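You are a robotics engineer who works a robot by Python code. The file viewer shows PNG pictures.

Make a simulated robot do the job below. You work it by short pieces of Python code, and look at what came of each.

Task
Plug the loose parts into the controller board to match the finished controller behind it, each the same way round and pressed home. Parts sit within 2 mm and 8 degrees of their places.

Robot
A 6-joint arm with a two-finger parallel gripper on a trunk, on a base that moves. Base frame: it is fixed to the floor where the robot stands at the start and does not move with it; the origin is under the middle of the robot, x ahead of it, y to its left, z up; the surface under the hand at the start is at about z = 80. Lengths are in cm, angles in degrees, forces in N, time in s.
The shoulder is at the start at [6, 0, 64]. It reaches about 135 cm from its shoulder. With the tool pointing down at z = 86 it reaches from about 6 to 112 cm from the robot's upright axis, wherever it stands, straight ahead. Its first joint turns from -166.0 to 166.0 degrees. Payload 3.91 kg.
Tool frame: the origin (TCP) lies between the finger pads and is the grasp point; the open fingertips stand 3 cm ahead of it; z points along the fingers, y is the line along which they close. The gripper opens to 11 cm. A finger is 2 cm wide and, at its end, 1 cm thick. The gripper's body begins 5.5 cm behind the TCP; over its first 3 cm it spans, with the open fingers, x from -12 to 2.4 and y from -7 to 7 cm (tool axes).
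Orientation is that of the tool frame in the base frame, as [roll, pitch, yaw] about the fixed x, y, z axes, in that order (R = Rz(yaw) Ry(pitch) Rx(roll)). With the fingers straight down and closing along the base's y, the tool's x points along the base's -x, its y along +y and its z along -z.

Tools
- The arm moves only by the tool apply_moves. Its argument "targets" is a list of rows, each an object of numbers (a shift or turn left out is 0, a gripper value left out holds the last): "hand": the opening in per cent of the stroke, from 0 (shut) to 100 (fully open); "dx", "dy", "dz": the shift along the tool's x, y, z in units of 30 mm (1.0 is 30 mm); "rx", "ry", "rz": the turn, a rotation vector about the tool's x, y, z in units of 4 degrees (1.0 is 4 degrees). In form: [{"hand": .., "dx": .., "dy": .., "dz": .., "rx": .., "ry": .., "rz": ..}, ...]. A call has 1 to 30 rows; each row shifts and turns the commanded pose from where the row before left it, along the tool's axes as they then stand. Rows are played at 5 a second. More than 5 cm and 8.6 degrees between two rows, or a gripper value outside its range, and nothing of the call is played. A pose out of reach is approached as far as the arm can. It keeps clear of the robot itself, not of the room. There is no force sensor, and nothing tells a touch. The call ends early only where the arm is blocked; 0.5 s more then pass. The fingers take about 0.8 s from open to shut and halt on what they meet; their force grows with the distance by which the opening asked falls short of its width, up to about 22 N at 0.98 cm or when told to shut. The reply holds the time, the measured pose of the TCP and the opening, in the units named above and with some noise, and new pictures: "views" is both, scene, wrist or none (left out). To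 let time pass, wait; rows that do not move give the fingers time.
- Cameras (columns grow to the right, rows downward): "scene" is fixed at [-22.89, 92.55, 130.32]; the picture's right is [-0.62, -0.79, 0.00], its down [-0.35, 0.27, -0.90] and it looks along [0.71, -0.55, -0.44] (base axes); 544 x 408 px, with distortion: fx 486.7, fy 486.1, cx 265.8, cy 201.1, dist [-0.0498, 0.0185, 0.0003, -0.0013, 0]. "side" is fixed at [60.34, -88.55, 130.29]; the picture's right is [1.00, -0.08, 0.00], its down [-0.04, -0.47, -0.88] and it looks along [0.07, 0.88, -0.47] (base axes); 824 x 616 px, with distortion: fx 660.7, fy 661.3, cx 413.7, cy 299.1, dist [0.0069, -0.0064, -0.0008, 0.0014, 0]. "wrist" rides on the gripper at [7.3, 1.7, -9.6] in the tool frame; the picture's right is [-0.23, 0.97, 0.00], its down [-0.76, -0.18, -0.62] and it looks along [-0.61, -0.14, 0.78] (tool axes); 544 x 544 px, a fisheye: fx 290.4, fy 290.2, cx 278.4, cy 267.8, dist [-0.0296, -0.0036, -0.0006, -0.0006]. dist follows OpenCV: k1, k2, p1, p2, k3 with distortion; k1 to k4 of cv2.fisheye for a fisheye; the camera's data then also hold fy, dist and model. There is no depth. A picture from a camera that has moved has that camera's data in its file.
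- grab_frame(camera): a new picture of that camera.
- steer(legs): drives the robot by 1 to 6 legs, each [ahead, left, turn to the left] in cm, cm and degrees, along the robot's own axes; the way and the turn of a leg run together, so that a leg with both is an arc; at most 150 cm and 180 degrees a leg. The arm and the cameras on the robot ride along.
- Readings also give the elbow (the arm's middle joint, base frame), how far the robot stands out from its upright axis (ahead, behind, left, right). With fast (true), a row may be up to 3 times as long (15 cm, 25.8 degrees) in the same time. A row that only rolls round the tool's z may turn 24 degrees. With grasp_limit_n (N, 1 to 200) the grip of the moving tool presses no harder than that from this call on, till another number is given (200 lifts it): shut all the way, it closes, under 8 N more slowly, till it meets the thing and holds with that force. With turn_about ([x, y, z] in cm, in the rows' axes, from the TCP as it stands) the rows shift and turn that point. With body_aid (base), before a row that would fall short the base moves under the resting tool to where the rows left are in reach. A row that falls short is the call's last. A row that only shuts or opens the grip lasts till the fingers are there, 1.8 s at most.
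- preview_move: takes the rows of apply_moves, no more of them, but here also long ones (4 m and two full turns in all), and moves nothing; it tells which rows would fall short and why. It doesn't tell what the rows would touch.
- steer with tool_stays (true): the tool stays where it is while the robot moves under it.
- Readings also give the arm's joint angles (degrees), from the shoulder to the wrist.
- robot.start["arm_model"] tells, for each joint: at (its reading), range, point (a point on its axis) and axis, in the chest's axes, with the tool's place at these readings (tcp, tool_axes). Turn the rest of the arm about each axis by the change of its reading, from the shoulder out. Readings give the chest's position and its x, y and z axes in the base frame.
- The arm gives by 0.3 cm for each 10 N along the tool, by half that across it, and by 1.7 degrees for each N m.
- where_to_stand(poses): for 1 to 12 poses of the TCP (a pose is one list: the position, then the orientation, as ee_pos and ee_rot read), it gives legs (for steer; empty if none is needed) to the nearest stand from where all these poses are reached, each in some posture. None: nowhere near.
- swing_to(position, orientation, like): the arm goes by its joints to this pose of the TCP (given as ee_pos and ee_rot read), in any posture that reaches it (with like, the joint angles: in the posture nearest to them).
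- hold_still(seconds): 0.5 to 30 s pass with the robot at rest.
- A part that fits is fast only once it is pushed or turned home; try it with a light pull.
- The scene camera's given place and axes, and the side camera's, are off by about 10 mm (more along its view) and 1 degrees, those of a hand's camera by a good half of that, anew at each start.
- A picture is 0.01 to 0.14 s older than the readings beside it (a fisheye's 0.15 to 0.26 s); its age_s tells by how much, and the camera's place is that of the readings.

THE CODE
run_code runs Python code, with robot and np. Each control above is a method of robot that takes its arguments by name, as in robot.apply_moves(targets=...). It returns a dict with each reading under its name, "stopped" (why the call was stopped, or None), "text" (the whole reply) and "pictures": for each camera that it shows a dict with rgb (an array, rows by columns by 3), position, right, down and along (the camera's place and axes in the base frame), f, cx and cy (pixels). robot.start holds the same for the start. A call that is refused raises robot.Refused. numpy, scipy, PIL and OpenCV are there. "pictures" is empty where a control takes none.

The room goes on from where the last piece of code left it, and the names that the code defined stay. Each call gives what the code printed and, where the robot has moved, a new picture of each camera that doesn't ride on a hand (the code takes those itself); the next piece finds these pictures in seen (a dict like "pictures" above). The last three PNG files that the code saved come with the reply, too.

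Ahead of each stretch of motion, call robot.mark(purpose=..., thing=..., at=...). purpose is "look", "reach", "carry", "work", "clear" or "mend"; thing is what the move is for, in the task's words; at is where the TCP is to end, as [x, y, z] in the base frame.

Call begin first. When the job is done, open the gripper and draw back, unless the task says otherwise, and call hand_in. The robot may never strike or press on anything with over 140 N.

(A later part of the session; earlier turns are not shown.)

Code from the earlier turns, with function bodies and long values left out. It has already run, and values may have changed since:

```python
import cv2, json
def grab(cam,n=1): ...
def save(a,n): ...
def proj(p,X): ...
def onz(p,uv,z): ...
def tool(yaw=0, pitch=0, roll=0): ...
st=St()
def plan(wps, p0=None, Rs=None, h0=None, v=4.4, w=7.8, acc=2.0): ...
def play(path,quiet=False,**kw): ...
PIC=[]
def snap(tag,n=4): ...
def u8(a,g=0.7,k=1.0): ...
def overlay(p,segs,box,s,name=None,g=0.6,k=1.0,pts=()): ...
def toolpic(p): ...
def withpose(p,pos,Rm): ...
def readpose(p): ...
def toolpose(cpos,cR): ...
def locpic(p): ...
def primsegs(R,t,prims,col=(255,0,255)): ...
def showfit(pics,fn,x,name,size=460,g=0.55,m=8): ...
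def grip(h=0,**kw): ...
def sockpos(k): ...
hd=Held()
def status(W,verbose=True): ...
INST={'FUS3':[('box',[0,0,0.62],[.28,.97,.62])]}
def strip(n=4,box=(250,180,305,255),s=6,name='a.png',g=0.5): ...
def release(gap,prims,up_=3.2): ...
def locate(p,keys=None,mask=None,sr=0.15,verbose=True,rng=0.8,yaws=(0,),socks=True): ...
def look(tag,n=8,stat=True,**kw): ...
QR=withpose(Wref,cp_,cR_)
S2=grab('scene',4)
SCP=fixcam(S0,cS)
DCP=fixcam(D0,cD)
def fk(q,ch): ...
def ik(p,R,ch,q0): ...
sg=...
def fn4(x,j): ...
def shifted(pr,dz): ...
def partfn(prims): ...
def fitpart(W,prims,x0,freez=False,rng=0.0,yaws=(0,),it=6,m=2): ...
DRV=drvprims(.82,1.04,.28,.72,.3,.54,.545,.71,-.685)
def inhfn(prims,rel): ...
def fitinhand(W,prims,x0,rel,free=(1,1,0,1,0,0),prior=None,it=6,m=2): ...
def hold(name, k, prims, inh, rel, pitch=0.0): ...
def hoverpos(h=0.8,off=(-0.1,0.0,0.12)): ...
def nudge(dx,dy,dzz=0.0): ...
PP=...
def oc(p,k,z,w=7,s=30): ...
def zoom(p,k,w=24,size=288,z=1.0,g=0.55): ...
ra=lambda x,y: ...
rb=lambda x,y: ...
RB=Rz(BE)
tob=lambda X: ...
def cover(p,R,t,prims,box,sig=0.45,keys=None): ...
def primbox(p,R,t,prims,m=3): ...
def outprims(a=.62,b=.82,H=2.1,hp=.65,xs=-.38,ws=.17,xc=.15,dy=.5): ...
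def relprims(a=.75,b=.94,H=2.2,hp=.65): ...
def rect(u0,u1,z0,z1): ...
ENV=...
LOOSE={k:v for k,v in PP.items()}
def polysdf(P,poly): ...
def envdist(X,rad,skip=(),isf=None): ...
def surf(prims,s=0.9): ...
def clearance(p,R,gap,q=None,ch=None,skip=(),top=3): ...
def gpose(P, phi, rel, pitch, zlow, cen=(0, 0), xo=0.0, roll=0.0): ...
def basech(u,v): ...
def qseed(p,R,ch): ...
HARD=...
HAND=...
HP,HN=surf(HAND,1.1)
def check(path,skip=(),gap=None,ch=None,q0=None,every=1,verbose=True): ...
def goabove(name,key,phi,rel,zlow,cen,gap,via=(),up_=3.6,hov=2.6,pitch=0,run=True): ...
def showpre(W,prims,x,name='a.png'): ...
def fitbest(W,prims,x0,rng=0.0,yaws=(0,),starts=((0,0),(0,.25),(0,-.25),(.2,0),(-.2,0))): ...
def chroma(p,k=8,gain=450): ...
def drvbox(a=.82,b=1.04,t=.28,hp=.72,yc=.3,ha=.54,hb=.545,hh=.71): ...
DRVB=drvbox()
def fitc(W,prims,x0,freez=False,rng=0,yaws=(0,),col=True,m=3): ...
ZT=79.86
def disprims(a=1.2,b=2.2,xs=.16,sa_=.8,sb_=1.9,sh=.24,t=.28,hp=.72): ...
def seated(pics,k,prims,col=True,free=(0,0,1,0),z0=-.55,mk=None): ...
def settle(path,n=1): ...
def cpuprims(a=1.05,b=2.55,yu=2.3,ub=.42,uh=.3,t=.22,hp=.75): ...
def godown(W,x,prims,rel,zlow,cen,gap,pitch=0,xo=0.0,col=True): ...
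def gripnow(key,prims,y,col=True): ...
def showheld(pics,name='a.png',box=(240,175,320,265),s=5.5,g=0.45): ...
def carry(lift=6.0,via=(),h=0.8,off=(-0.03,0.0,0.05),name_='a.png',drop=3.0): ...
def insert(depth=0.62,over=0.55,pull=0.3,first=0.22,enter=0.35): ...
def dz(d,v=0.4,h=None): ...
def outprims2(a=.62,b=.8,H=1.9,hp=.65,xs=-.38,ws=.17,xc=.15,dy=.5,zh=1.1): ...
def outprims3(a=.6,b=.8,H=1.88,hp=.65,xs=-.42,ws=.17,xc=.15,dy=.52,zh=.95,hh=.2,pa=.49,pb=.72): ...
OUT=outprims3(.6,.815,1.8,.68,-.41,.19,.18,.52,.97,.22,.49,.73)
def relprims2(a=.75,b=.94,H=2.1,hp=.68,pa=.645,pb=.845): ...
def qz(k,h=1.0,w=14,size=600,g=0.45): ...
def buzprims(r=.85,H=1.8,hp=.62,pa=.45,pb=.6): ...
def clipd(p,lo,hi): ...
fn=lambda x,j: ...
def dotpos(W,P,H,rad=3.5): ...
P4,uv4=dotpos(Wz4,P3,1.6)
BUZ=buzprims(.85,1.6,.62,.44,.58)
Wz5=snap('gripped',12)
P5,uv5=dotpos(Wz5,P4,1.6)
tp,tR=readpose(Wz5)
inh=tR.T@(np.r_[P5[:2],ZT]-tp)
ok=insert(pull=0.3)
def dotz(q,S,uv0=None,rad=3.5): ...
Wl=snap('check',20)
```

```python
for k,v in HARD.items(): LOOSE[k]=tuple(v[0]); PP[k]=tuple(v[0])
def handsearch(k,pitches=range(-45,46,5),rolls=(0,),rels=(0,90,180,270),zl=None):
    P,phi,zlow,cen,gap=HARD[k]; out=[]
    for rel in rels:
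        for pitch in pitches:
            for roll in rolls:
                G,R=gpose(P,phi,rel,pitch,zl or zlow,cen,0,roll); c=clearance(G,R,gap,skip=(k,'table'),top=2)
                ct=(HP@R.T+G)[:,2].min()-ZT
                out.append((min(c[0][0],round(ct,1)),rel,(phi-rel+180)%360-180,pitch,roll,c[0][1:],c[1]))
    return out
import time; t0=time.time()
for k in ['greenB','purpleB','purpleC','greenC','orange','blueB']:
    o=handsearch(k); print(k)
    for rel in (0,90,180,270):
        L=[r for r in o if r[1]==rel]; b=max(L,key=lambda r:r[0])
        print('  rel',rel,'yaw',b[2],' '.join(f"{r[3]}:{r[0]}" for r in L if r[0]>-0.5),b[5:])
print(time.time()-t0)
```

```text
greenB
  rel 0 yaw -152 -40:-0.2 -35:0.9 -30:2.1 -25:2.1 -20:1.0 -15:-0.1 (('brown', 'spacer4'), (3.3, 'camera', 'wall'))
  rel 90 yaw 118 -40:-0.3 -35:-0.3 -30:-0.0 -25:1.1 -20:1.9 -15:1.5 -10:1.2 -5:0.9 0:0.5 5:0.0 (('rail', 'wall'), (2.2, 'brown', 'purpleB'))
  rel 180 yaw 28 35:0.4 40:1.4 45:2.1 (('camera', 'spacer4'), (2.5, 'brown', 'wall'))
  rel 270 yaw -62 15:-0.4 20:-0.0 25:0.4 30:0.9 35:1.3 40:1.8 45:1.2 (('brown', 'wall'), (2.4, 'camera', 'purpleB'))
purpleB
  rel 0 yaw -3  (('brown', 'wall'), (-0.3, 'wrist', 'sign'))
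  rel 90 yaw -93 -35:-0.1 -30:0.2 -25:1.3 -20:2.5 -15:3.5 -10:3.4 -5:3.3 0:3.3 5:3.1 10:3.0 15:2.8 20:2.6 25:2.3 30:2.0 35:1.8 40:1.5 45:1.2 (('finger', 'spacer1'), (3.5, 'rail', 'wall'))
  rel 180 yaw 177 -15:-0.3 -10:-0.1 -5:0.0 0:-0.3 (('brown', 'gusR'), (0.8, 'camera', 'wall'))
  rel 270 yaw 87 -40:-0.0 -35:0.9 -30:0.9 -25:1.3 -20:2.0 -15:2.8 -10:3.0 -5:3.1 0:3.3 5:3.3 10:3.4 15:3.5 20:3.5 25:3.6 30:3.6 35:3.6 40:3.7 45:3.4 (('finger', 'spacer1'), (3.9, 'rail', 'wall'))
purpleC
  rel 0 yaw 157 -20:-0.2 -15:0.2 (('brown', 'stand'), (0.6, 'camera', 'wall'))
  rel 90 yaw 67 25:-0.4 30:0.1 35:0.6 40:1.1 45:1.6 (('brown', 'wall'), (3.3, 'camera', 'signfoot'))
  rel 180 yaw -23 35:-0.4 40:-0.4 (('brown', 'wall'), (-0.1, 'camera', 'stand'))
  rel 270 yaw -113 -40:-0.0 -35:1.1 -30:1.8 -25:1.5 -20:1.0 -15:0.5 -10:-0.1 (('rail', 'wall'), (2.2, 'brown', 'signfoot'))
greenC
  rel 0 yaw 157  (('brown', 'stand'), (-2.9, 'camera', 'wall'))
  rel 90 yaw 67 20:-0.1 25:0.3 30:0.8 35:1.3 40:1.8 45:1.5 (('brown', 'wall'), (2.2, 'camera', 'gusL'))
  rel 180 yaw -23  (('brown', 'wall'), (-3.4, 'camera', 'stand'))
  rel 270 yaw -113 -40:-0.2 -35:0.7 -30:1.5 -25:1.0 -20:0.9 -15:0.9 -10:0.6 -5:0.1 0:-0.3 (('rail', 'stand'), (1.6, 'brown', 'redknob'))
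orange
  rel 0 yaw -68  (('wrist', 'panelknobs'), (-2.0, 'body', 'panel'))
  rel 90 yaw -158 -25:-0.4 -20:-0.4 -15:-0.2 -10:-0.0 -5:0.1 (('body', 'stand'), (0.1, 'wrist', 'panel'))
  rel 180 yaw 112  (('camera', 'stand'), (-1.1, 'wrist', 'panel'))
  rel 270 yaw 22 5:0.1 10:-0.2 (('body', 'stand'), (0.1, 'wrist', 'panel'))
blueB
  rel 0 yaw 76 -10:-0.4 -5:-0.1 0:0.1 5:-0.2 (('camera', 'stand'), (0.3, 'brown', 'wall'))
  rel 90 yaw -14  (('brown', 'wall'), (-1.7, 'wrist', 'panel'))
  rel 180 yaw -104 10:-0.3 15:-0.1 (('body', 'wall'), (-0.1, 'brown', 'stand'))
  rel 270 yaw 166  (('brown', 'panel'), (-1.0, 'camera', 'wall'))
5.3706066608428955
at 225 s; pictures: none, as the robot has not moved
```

```python
print(DRV); print(DRVB)
def full(k,rel,pitch,bv,roll=0,bu=0,skip=(),zl=None,phi=None,xo=0):
    P,ph,zlow,cen,gap=HARD[k]; ph=ph if phi is None else phi; G,R=gpose(P,ph,rel,pitch,zl or zlow,cen,xo,roll); ch=basech(bu,bv)
    q,e=ik(G,R,ch,qseed(G,R,ch)); c=clearance(G,R,gap,q,ch,skip=(k,)+tuple(skip),top=4); return c,q,e
for bv in (0,-20,-35):
    for pitch in (-22,-26,-30):
        c,q,e=full('greenB',0,pitch,bv); print('greenB',bv,pitch,c,np.round(q),round(e,2))
for bv in (0,-15,-25,-35,-45):
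    for pitch in (-15,-20,-25,-30):
        c,q,e=full('purpleB',90,pitch,bv,skip=('greenB',)); print('purpleB',bv,pitch,c[:3],np.round(q),round(e,2))
```

```text
[('box', [0, 0, 0.86], [0.82, 1.04, 0.14]), ('box', [0, 0, 0.36], [0.7, 0.9, 0.36]), ('cyl', [0, -0.685, 1.04], 0.19, 0.04), ('box', [0, 0.3, 1.08], [0.54, 0.545, 0.08]), ('box', [0, -0.19500000000000006, 1.355], [0.54, 0.05, 0.355], {0: 100, 1: 101, 2: 102, 3: 103, 4: 104, 5: 105}), ('box', [0, 0.05249999999999996, 1.355], [0.54, 0.05, 0.355], {0: 100, 1: 101, 2: 102, 3: 103, 4: 104, 5: 105}), ('box', [0, 0.3, 1.355], [0.54, 0.05, 0.355], {0: 100, 1: 101, 2: 102, 3: 103, 4: 104, 5: 105}), ('box', [0, 0.5475, 1.355], [0.54, 0.05, 0.355], {0: 100, 1: 101, 2: 102, 3: 103, 4: 104, 5: 105}), ('box', [0, 0.795, 1.355], [0.54, 0.05, 0.355], {0: 100, 1: 101, 2: 102, 3: 103, 4: 104, 5: 105})]
[('box', [0, 0, 0.86], [0.82, 1.04, 0.14], {0: 200, 1: 200, 2: 200, 3: 200, 4: 200, 5: 200}), ('box', [0, 0, 0.41], [0.68, 0.88, 0.31], {0: 0, 1: 0, 2: 0, 3: 0, 4: 0, 5: 0}), ('box', [0, 0.3, 1.355], [0.54, 0.545, 0.355], {0: 201, 1: 201, 2: 201, 3: 201, 4: 201, 5: 201})]
greenB 0 -22 [(1.4, 'camera', 'wall'), (3.7, 'brown', 'spacer4'), (4.0, 'brown', 'table'), (6.3, 'fore', 'sign')] [ 23.  26.   0.  82.  19.  59. 123.] 0.0
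greenB 0 -26 [(2.4, 'camera', 'wall'), (3.1, 'brown', 'spacer4'), (3.1, 'brown', 'table'), (7.1, 'fore', 'sign')] [ 24.  25.   0.  84.  24.  56. 120.] 0.0
greenB 0 -30 [(2.2, 'brown', 'table'), (2.5, 'brown', 'spacer4'), (3.3, 'camera', 'wall'), (7.9, 'fore', 'sign')] [ 25.  24.   0.  86.  29.  53. 116.] 0.0
greenB -20 -22 [(1.4, 'camera', 'wall'), (3.7, 'brown', 'spacer4'), (4.0, 'brown', 'table'), (8.8, 'fore', 'sign')] [ 10.  20.   0.  91.  16.  52. 137.] 0.0
greenB -20 -26 [(2.4, 'camera', 'wall'), (3.1, 'brown', 'spacer4'), (3.1, 'brown', 'table'), (9.5, 'fore', 'sign')] [ 10.  19.   0.  93.  20.  48. 134.] 0.0
greenB -20 -30 [(2.2, 'brown', 'table'), (2.5, 'brown', 'spacer4'), (3.3, 'camera', 'wall'), (10.2, 'fore', 'sign')] [ 11.  18.   0.  95.  25.  45. 129.] 0.0
greenB -35 -22 [(1.4, 'camera', 'wall'), (3.7, 'brown', 'spacer4'), (4.0, 'brown', 'table'), (9.7, 'wrist', 'sign')] [ -1.  19.   0.  92.  12.  49. 150.] 0.0
greenB -35 -26 [(2.4, 'camera', 'wall'), (3.1, 'brown', 'spacer4'), (3.1, 'brown', 'table'), (10.0, 'wrist', 'sign')] [ -1.  18.   0.  94.  15.  45. 147.] 0.01
greenB -35 -30 [(2.2, 'brown', 'table'), (2.5, 'brown', 'spacer4'), (3.3, 'camera', 'wall'), (10.4, 'wrist', 'sign')] [ -0.  17.   0.  97.  19.  40. 144.] 0.0
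purpleB 0 -15 [(-4.4, 'fore', 'sign'), (3.5, 'finger', 'spacer1'), (3.5, 'rail', 'wall')] [14. 26.  0. 81. 15. 76. 78.] 0.0
purpleB 0 -20 [(-3.8, 'fore', 'sign'), (3.5, 'finger', 'spacer1'), (3.6, 'rail', 'wall')] [15. 27.  0. 81. 20. 77. 75.] 0.0
purpleB 0 -25 [(-2.3, 'fore', 'sign'), (3.6, 'brown', 'table'), (3.6, 'finger', 'spacer1')] [17. 27.  0. 81. 25. 79. 73.] 0.0
purpleB 0 -30 [(-0.9, 'fore', 'sign'), (2.4, 'brown', 'table'), (3.6, 'finger', 'spacer1')] [18. 28.  0. 81. 30. 80. 71.] 0.0
purpleB -15 -15 [(-3.4, 'fore', 'sign'), (3.5, 'finger', 'spacer1'), (3.5, 'rail', 'wall')] [ 4. 24.  0. 84. 16. 72. 87.] 0.01
purpleB -15 -20 [(-1.9, 'fore', 'sign'), (3.5, 'finger', 'spacer1'), (3.6, 'rail', 'wall')] [ 5. 24.  0. 85. 21. 72. 84.] 0.0
purpleB -15 -25 [(-0.3, 'fore', 'sign'), (3.6, 'brown', 'table'), (3.6, 'finger', 'spacer1')] [ 6. 24.  0. 85. 26. 73. 81.] 0.0
purpleB -15 -30 [(1.2, 'fore', 'sign'), (2.4, 'brown', 'table'), (3.6, 'finger', 'spacer1')] [ 8. 24.  0. 86. 31. 74. 78.] 0.0
purpleB -25 -15 [(-2.2, 'fore', 'sign'), (3.5, 'finger', 'spacer1'), (3.5, 'rail', 'wall')] [-3. 24.  0. 84. 16. 70. 94.] 0.01
purpleB -25 -20 [(-0.7, 'fore', 'sign'), (3.5, 'finger', 'spacer1'), (3.6, 'rail', 'wall')] [-2. 24.  0. 85. 21. 70. 91.] 0.0
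purpleB -25 -25 [(1.0, 'fore', 'sign'), (3.6, 'brown', 'table'), (3.6, 'finger', 'spacer1')] [-1. 24.  0. 86. 27. 70. 87.] 0.0
purpleB -25 -30 [(2.4, 'brown', 'table'), (2.6, 'fore', 'sign'), (3.6, 'finger', 'spacer1')] [ 1. 24.  0. 87. 32. 70. 84.] 0.0
purpleB -35 -15 [(-1.1, 'fore', 'sign'), (3.5, 'finger', 'spacer1'), (3.5, 'rail', 'wall')] [-10.  25.   0.  82.  15.  69. 101.] 0.01
purpleB -35 -20 [(0.5, 'fore', 'sign'), (3.5, 'finger', 'spacer1'), (3.6, 'rail', 'wall')] [-9. 25.  0. 84. 21. 68. 98.] 0.0
purpleB -35 -25 [(2.1, 'fore', 'sign'), (3.6, 'brown', 'table'), (3.6, 'finger', 'spacer1')] [-8. 24.  0. 85. 27. 67. 94.] 0.0
purpleB -35 -30 [(2.4, 'brown', 'table'), (3.6, 'finger', 'spacer1'), (3.7, 'fore', 'sign')] [-6. 24.  0. 86. 32. 67. 90.] 0.0
purpleB -45 -15 [(-0.2, 'fore', 'sign'), (3.5, 'finger', 'spacer1'), (3.5, 'rail', 'wall')] [-17.  27.   0.  79.  15.  69. 108.] 0.0
purpleB -45 -20 [(1.5, 'fore', 'sign'), (3.5, 'finger', 'spacer1'), (3.6, 'rail', 'wall')] [-16.  27.   0.  80.  20.  67. 105.] 0.0
purpleB -45 -25 [(3.1, 'fore', 'sign'), (3.6, 'brown', 'table'), (3.6, 'finger', 'spacer1')] [-14.  26.   0.  82.  26.  65. 101.] 0.0
purpleB -45 -30 [(2.4, 'brown', 'table'), (3.6, 'finger', 'spacer1'), (3.7, 'rail', 'wall')] [-13.  26.   0.  83.  32.  64.  97.] 0.0
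at 225 s; pictures: none, as the robot has not moved
```

```python
BUZI=[('cyl',[0,0,.54],.87,.56)]
via=[dict(p=[48,16,93],R=tool(-40),r=.5),dict(p=[53,-15,95],R=tool(-100,-5),r=.6),dict(p=[66,-28,95],R=tool(-140,-15),r=.6),dict(p=[82,-28,92],R=tool(-152,-24),r=.6)]
goabove('green terminal block','greenB',208,0,0.85,(0,0),2.8,via=via,pitch=-24,run=False)
```

```text
rows 30 clear [(1.9, 28, 'camera', 'wall'), (4.6, 29, 'brown', 'spacer4'), (6.0, 26, 'wrist', 'shelf'), (6.7, 0, 'brown', 'board')] q end [ 21.  25.   0.  81.  21.  59. 123.] q6 min 59.0
at 225 s; pictures: none, as the robot has not moved
```

```python
release(2.5,BUZI)
W=goabove('green terminal block','greenB',208,0,0.85,(0,0),2.8,via=via,pitch=-24); Wg3=W
x,rms,_=fitc(W,OUT,[91.8,-24.9,ZT,208],rng=0.9,yaws=(-10,0,10)); print(x,rms); showpre(W,OUT,x)
```

```text
rows 30 clear [(1.9, 28, 'camera', 'wall'), (4.6, 29, 'brown', 'spacer4'), (6.0, 26, 'wrist', 'shelf'), (6.7, 0, 'brown', 'board')] q end [ 21.  25.   0.  81.  21.  59. 123.] q6 min 59.0 
t 233.2 p [ 90.69 -25.28  86.46] err [-0.033  0.193  0.003] rot err [0.034 0.131 0.141] gap 2.78 q [20.7, 24.0, 0.0, 81.9, 20.9, 59.4, 122.8]
[ 92.152 -24.395  79.86  209.671] 12.214373463773326
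at 233 s; pictures: scene, side, a.png
```

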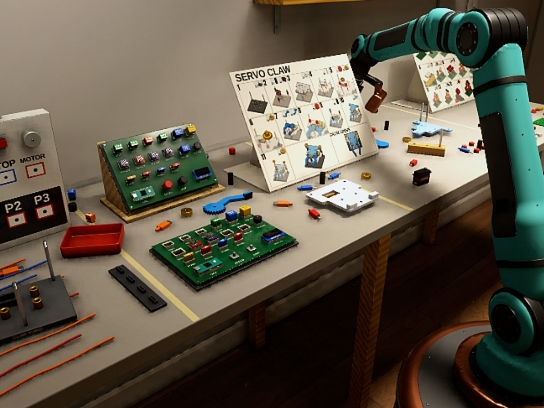

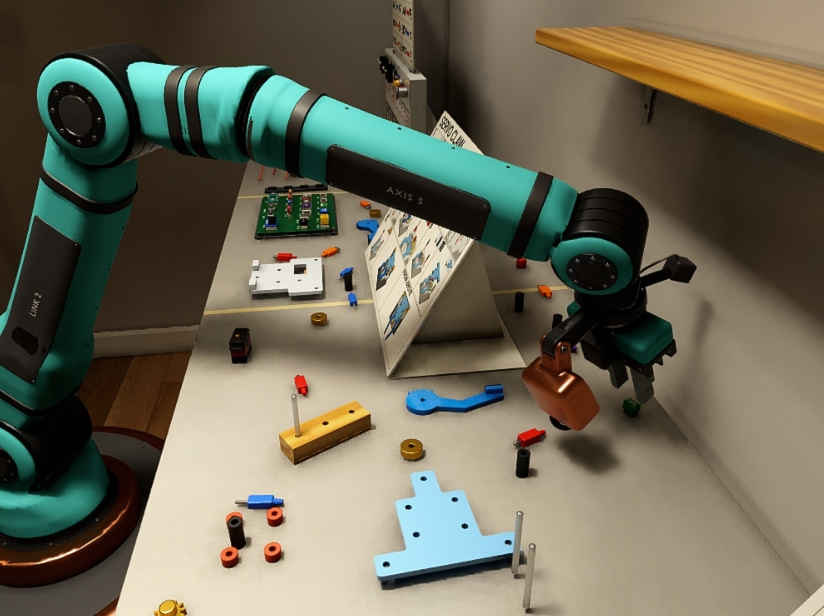

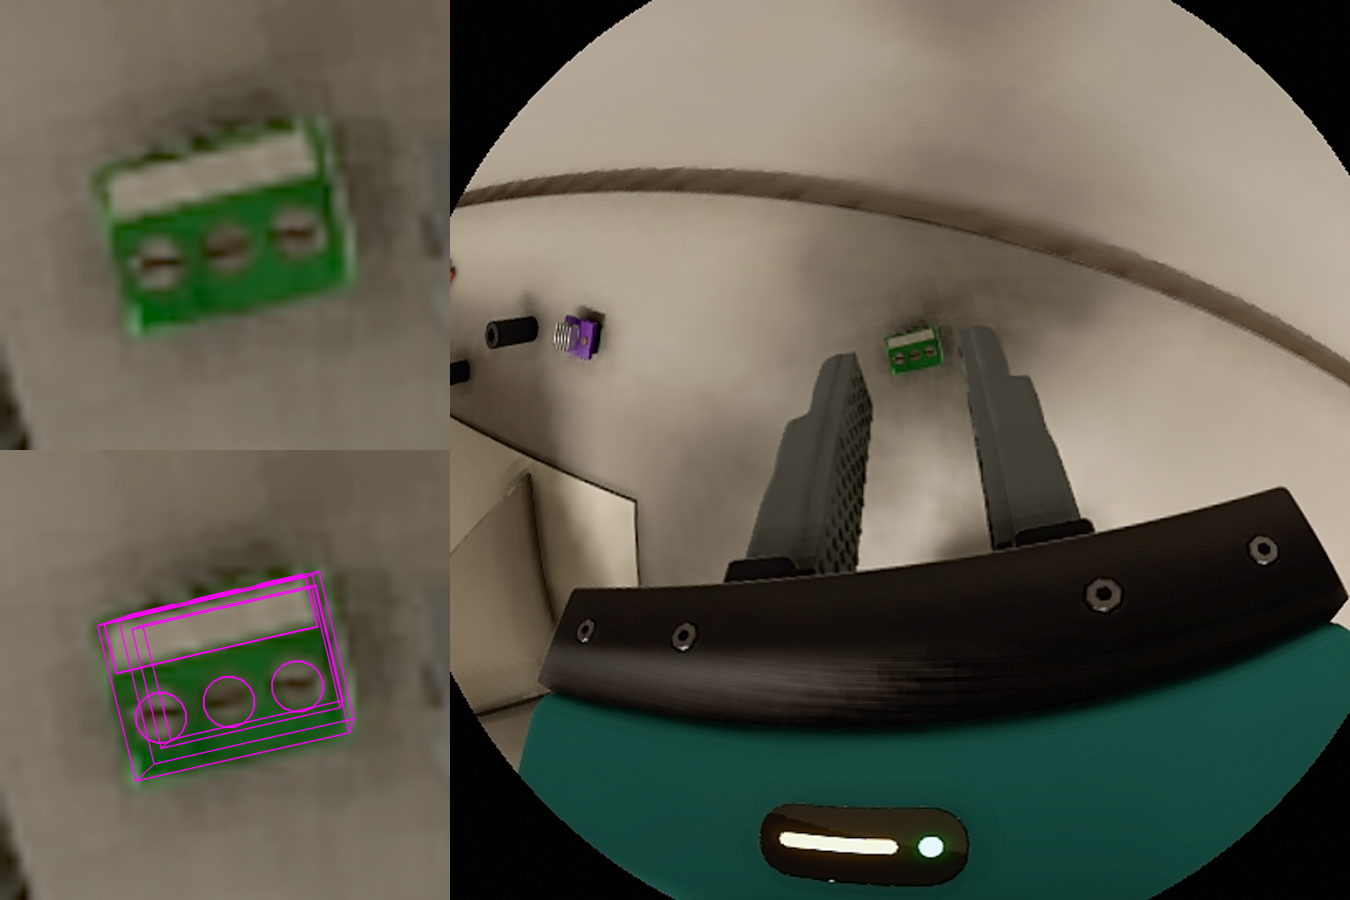

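```python
q=locpic(Wg3); s=900/544
for uv in [(700,190),(900,216),(1100,277),(1300,368)]:
    P=np.ravel(onz(q,np.array([uv[0]-450,uv[1]])/s,ZT)); print(P@RB)
print('cam',q['position']@RB)
xp,rms,_=fitc(Wg3,DRVB,[88.9,-9.6,ZT,-3],rng=0.9,yaws=(-10,0,10)); print('purpleB',xp,rms)
save(showfit([q],partfn(DRVB),xp,None,size=400,m=8),'b.png')
G,R=gpose(x[:2],x[3],0,-24.5,0.85,(0,0),-0.25); print(clearance(G,R,2.8,skip=('greenB',)))
W,y,inh=godown(W,x,OUT,0,0.85,(0,0),2.8,pitch=-24.5,xo=-0.25); Wg4=W
```

```text
[ 95.493 -18.705  79.86 ]
[ 95.425 -27.288  79.86 ]
[ 95.148 -34.969  79.86 ]
[ 94.978 -45.701  79.86 ]
cam [ 92.273 -30.121  97.417]
purpleB [89.047 -9.212 79.86  -1.073] 15.727445413518055
[(1.4, 'camera', 'wall'), (3.5, 'brown', 'table'), (4.1, 'brown', 'spacer4')]
at [ 92.097 -24.335  79.86  209.781] 13.5 in tool [-0.797  0.013  3.97 ] with free z [-0.672  0.039  3.765] yaw err [ 0.107 -0.065 -0.034] read-cmd [-0.006  0.212 -0.025]
at 235 s; pictures: scene, side, b.png, a.png
```

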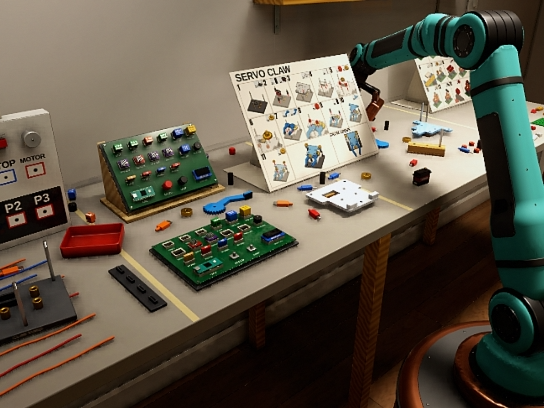

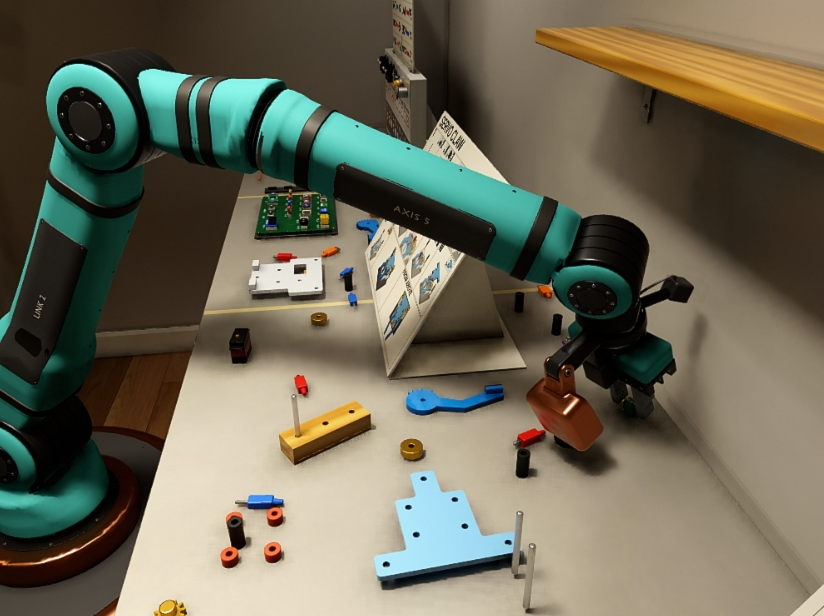

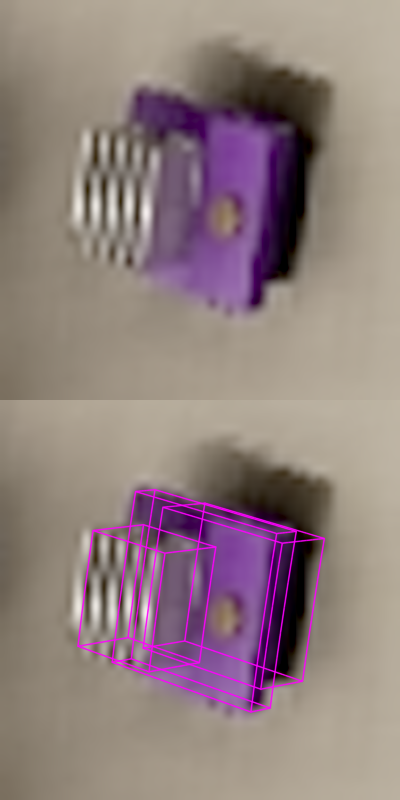

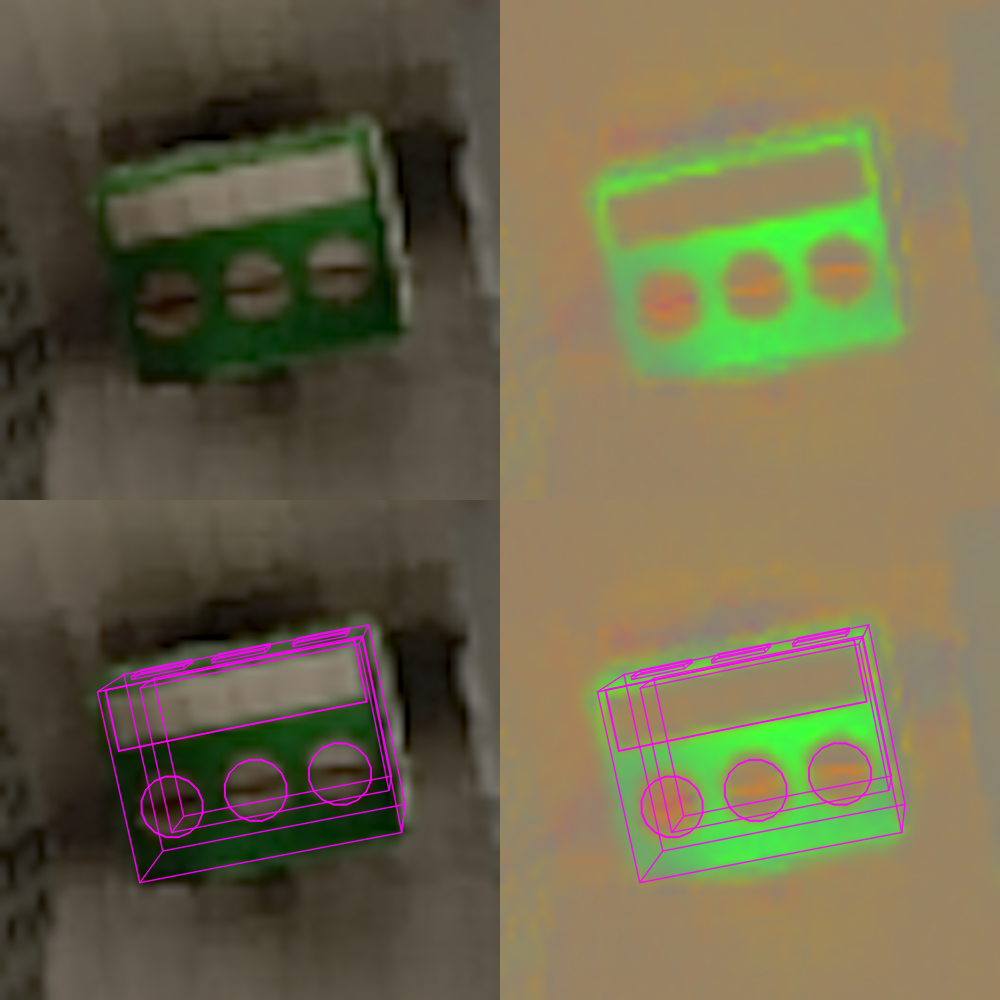

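```python
inh2=gripnow('greenB',OUT,y); print(st.last['finger_gap'])
assert 1.5<st.last['finger_gap']<1.75
hold('green terminal block','OUT2',OUT,[inh2[0],0,inh2[2]],0,-24.5)
via=[dict(p=[82,-28,93],R=tool(-150,-24.5),r=.6),dict(p=[66,-29,96],R=tool(-138,-24.5),r=.6),dict(p=[47,-17,97],R=tool(-100,-24.5),r=.6),dict(p=[43,20,96],R=tool(-40,-24.5),r=.6),dict(p=[46,46,92],R=tool(0,-24.5),r=.6)]
H=hoverpos(0.7,(0,0,0.05))
path=plan([dict(p=st.cp+[0,0,1.2],v=1.4,r=0),dict(p=st.cp+[-1,0,6],v=3.0)]+via+[dict(p=H+[0,0,3],R=hd.Rdes),dict(p=H,v=1.5)])
check(path[2:],gap=1.6)
```

```text
t 235.3 p [ 91.35 -24.89  83.92] err [0.058 0.111 0.094] rot err [ 0.129 -0.042  0.07 ] gap 1.61 q [20.6, 25.1, 0.0, 83.2, 22.4, 57.4, 119.9]
gripped [ 92.088 -24.333  79.86  210.37 ] in tool [-0.827 -0.032  3.996] yaw 0.5894443473173396 [0.024 0.182 0.012]
1.61
rows 33 clear [(1.4, 32, 'brown', 'stand'), (2.1, 0, 'camera', 'wall'), (4.5, 32, 'brown', 'tray'), (5.4, 1, 'wrist', 'shelf')] q end [-46.  20.   0.  88.  16.  90.  40.] q6 min 61.0
at 235 s; pictures: scene, side
```

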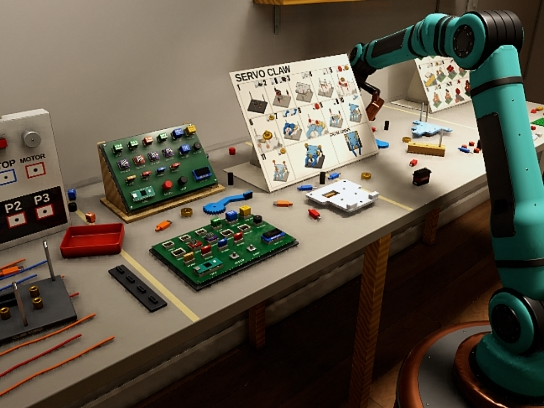

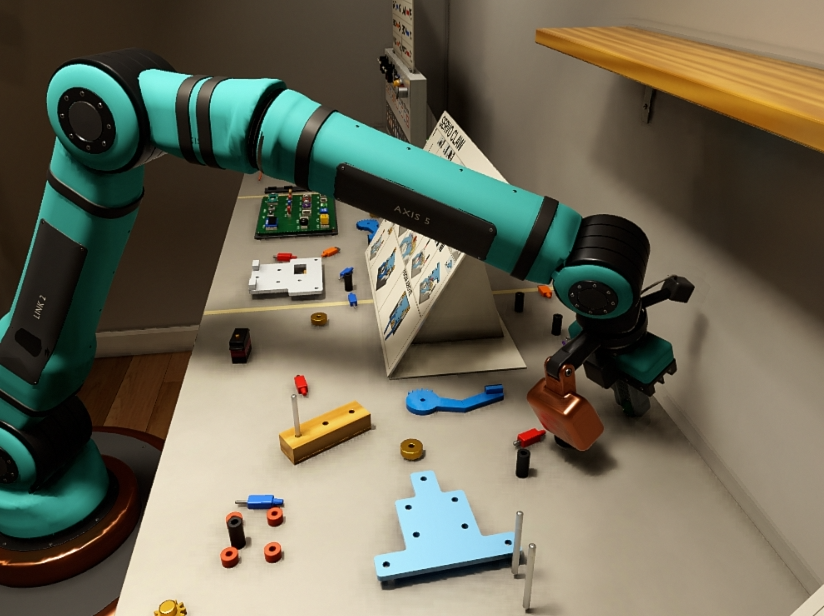

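```python
robot.mark(purpose='carry',thing=hd.name,at=(H-[0,0,1.25]).tolist())
play(path); W=look('hover'); showheld(PIC[-3:],'a.png')
S2=withpose(grab('side',8),*DCP); C2=withpose(grab('scene',8),*SCP)
def envsegs(k):
    poly,v0,v1=ENV[k]; P=lambda a,v:RB@[a[0],v,a[1]]; n=len(poly)
    return [(P(poly[i],v),P(poly[(i+1)%n],v),(0,255,255)) for i in range(n) for v in(v0,v1)]+[(P(a,v0),P(a,v1),(0,255,255)) for a in poly]
tp,tR=toolpose(*W['loc']); sg=primsegs(tR,tp,HAND[3:4])+envsegs('stand')
def around(p,P,w,sg,size=640,g=0.6):
    uv=proj(p,P)[0]; box=(int(uv[0])-w,int(uv[1])-w,int(uv[0])+w,int(uv[1])+w); return cv2.resize(overlay(p,sg,box,size/2/w,g=g),(size,size))
save(np.hstack([around(S2,[64,56,88],50,sg),around(C2,[64,56,88],50,sg)]),'b.png')
```

```text
t 244.1 p [52.81 55.42 86.41] err [0.001 0.    0.052] rot err [0.08  0.204 0.009] gap 1.61 q [-45.3, 20.2, 0.0, 87.9, 16.3, 90.4, 39.6]
Traceback (most recent call last):
  File "code127", line 2, in <module>
    play(path); W=look('hover'); showheld(PIC[-3:],'a.png')
                  ~~~~^^^^^^^^^
  File "code40", line 54, in look
    W=snap(tag,n); locate(W,**kw)
                   ~~~~~~^^^^^^^^
  File "code40", line 42, in locate
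    mk=fullmask(p,hd.body)
  File "code30", line 10, in fullmask
    h=np.array(pr[2])+0.15; pts=np.array([np.array(pr[1])+h*[a,b,c] for a in(-1,0,1) for b in(-1,0,1) for c in(-1,1)])@Rb.T+sockpos(k)
                                                          ~^~~~~~~~
TypeError: can't multiply sequence by non-int of type 'numpy.float64'
at 244 s; pictures: scene, side
```

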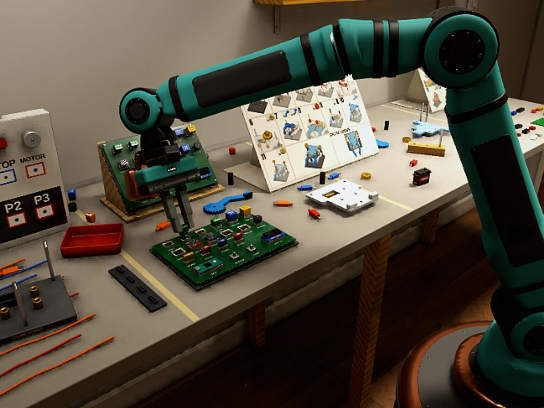

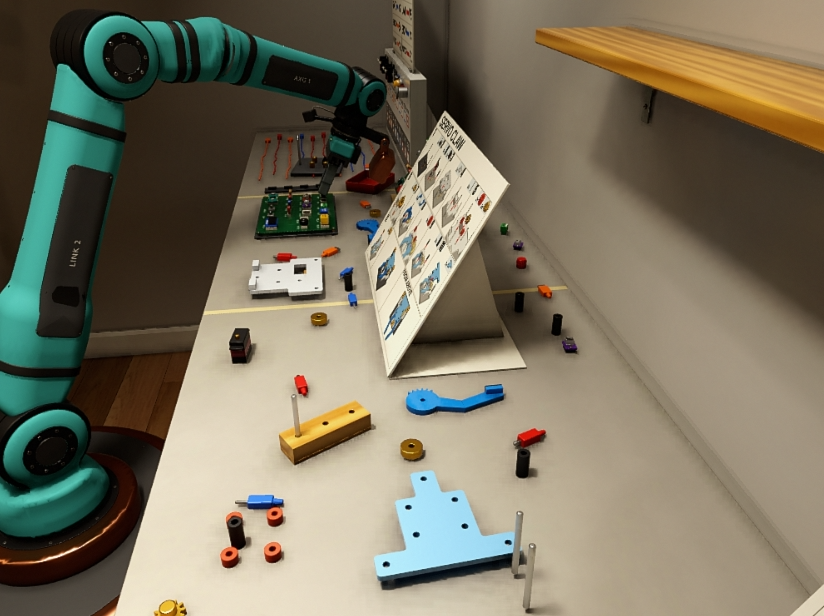

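```python
INST['BUZ1']=[('box',[0,0,.54],[.8,.8,.56])]
W=PIC[-1]; locate(W); status(W); showheld(PIC[-3:],'a.png')
S2=withpose(grab('side',8),*DCP); C2=withpose(grab('scene',8),*SCP)
def envsegs(k):
    poly,v0,v1=ENV[k]; P=lambda a,v:RB@[a[0],v,a[1]]; n=len(poly)
    return [(P(poly[i],v),P(poly[(i+1)%n],v),(0,255,255)) for i in range(n) for v in(v0,v1)]+[(P(a,v0),P(a,v1),(0,255,255)) for a in poly]
tp,tR=toolpose(*W['loc']); sg=primsegs(tR,tp,HAND[3:4])+envsegs('stand')
def around(p,P,w,sg,size=640,g=0.6):
    uv=proj(p,P)[0]; box=(int(uv[0])-w,int(uv[1])-w,int(uv[0])+w,int(uv[1])+w); return cv2.resize(overlay(p,sg,box,size/2/w,g=g),(size,size))
save(np.hstack([around(S2,[64,56,88],50,sg),around(C2,[64,56,88],50,sg)]),'b.png')
save(u8(cv2.resize(W['flt'],(900,900),interpolation=cv2.INTER_CUBIC)),'c.png')
```

```text
locate hover socks 3 labels 11 coarse [-0.14  -0.207] rms 0.043 tool-read [ 0.083  0.177 -0.13 ] [0.047 0.048 0.227]
   plug-socket (board axes) [0.138 0.156 0.565] rot [0.091 0.251 0.289] actual-cmd [ 0.147  0.161 -0.089]
at 244 s; pictures: a.png, b.png, c.png
```

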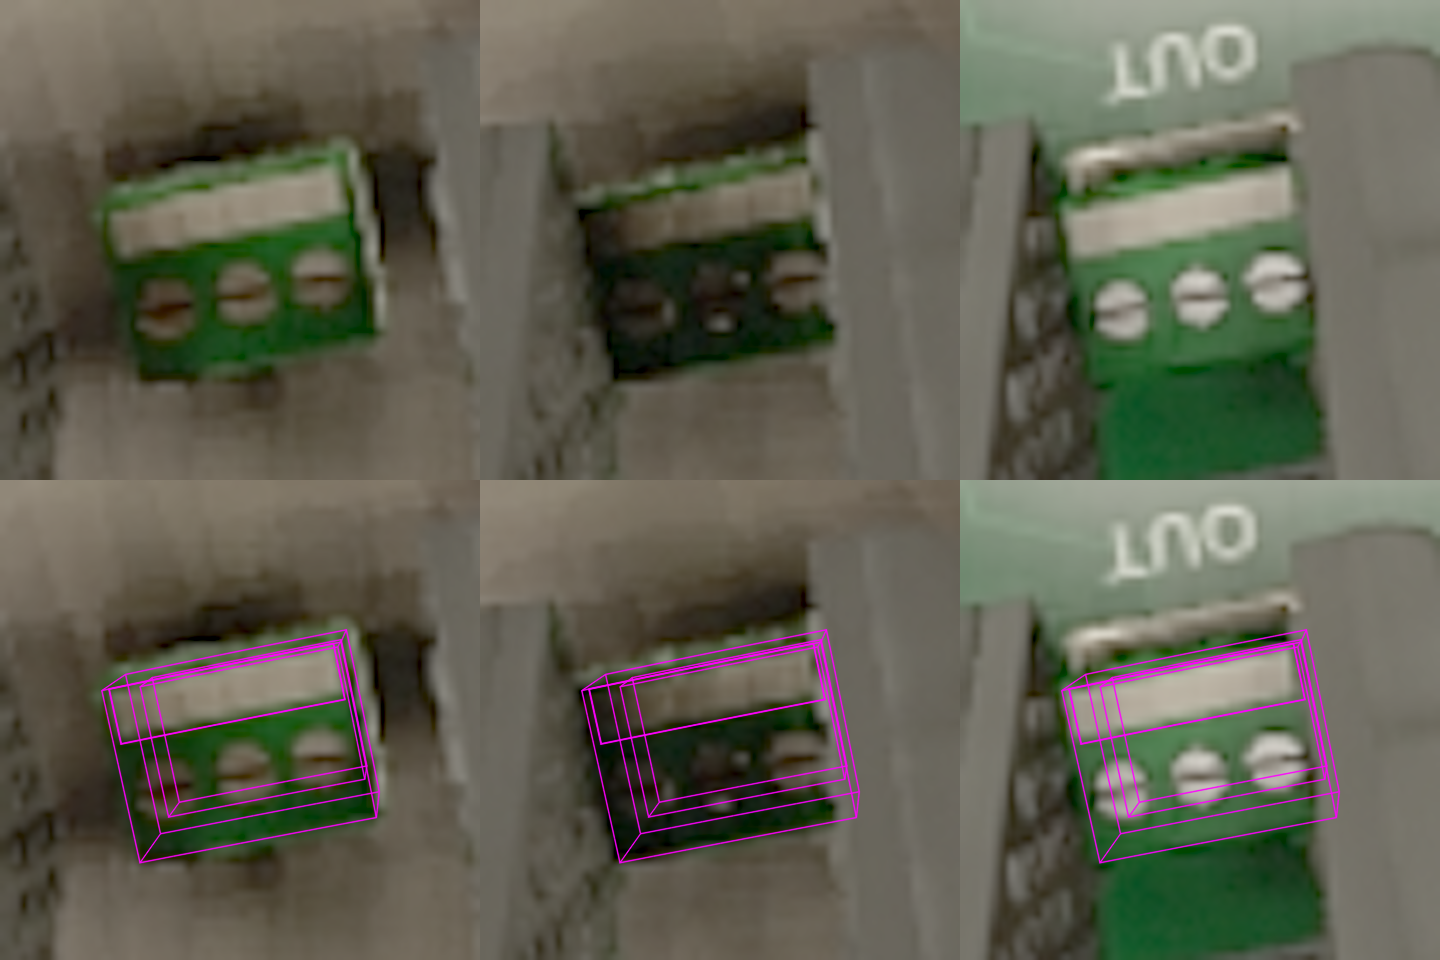

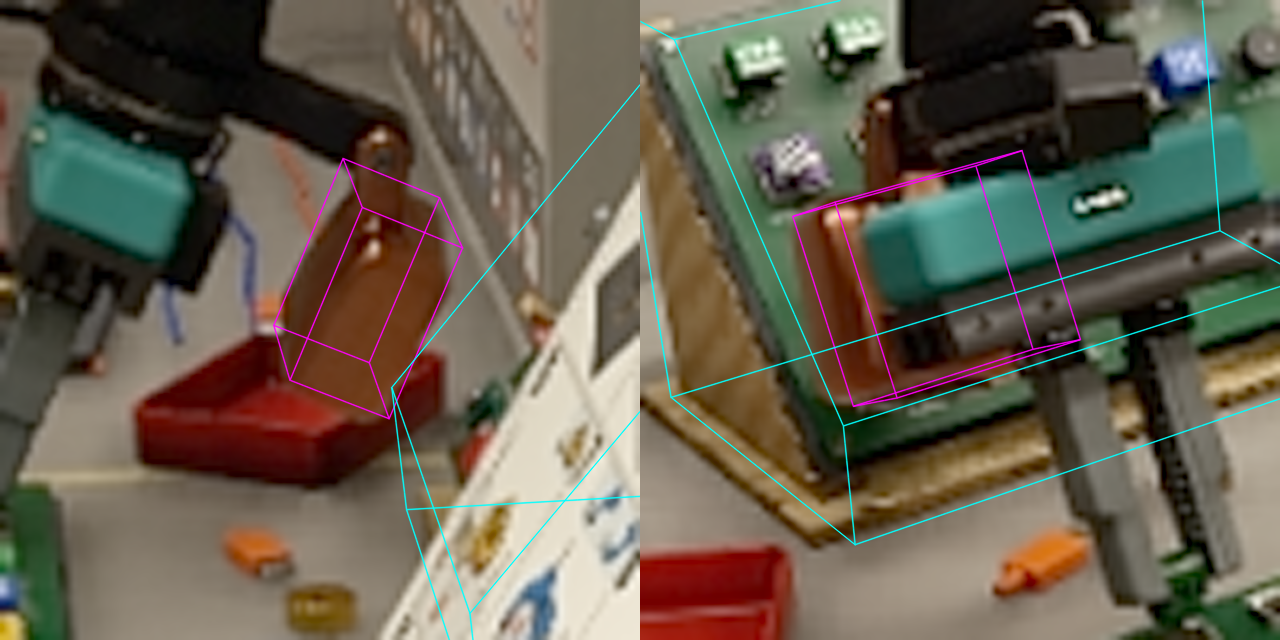

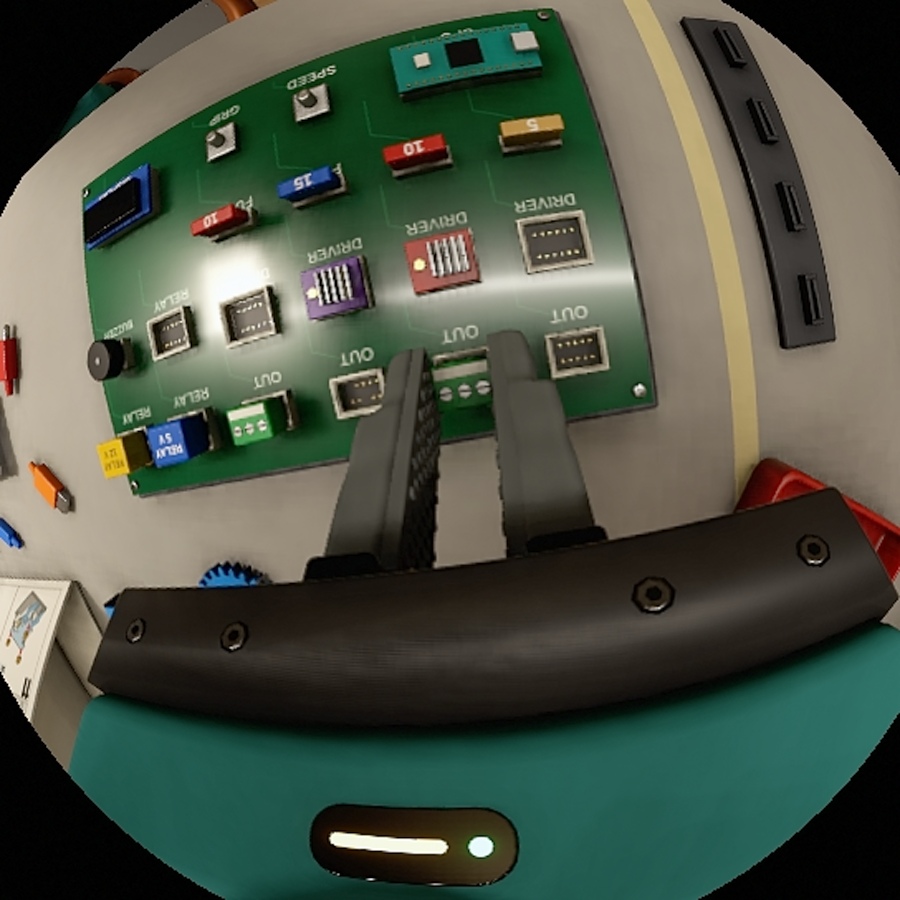

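```python
hd.plug[0]+=0.02
ok=insert(pull=0.28,over=0.5); print(ok)
strip(5,box=(245,195,315,270),s=4.6)
for w in PIC[-2:]: print(seated([locpic(w)],'OUT2',OUT,free=(1,1,0,1),z0=-.6)[:2])
```

```text
plug-socket (board axes) [-0.075 -0.021  0.274] rot [-0.124  0.094  0.009] actual-cmd [ 0.08   0.145 -0.037]
   plug-socket (board axes) [-0.072  0.054 -0.197] rot [-0.277 -0.083 -0.222] actual-cmd [0.008 0.207 0.119]
   plug-socket (board axes) [-0.04   0.009 -0.227] rot [-0.258 -0.099 -0.234] actual-cmd [-0.049  0.222  0.089]
   plug-socket (board axes) [ 0.005  0.021 -0.642] rot [-0.169  0.096 -0.223] actual-cmd [0.009 0.23  0.438]
   plug-socket (board axes) [ 0.004  0.022 -0.641] rot [-0.233  0.091 -0.228] actual-cmd [ 0.008  0.236 -0.316]
pressed to -0.642 force 16 N; after pull -0.641 pull 9 N
True
(array([ 0.007, -0.005, -0.6  , -0.64 ]), np.float64(13.761481922941103))
(array([ 0.007, -0.003, -0.6  , -0.527]), np.float64(13.846251728948959))
at 249 s; pictures: scene, side, a.png
```

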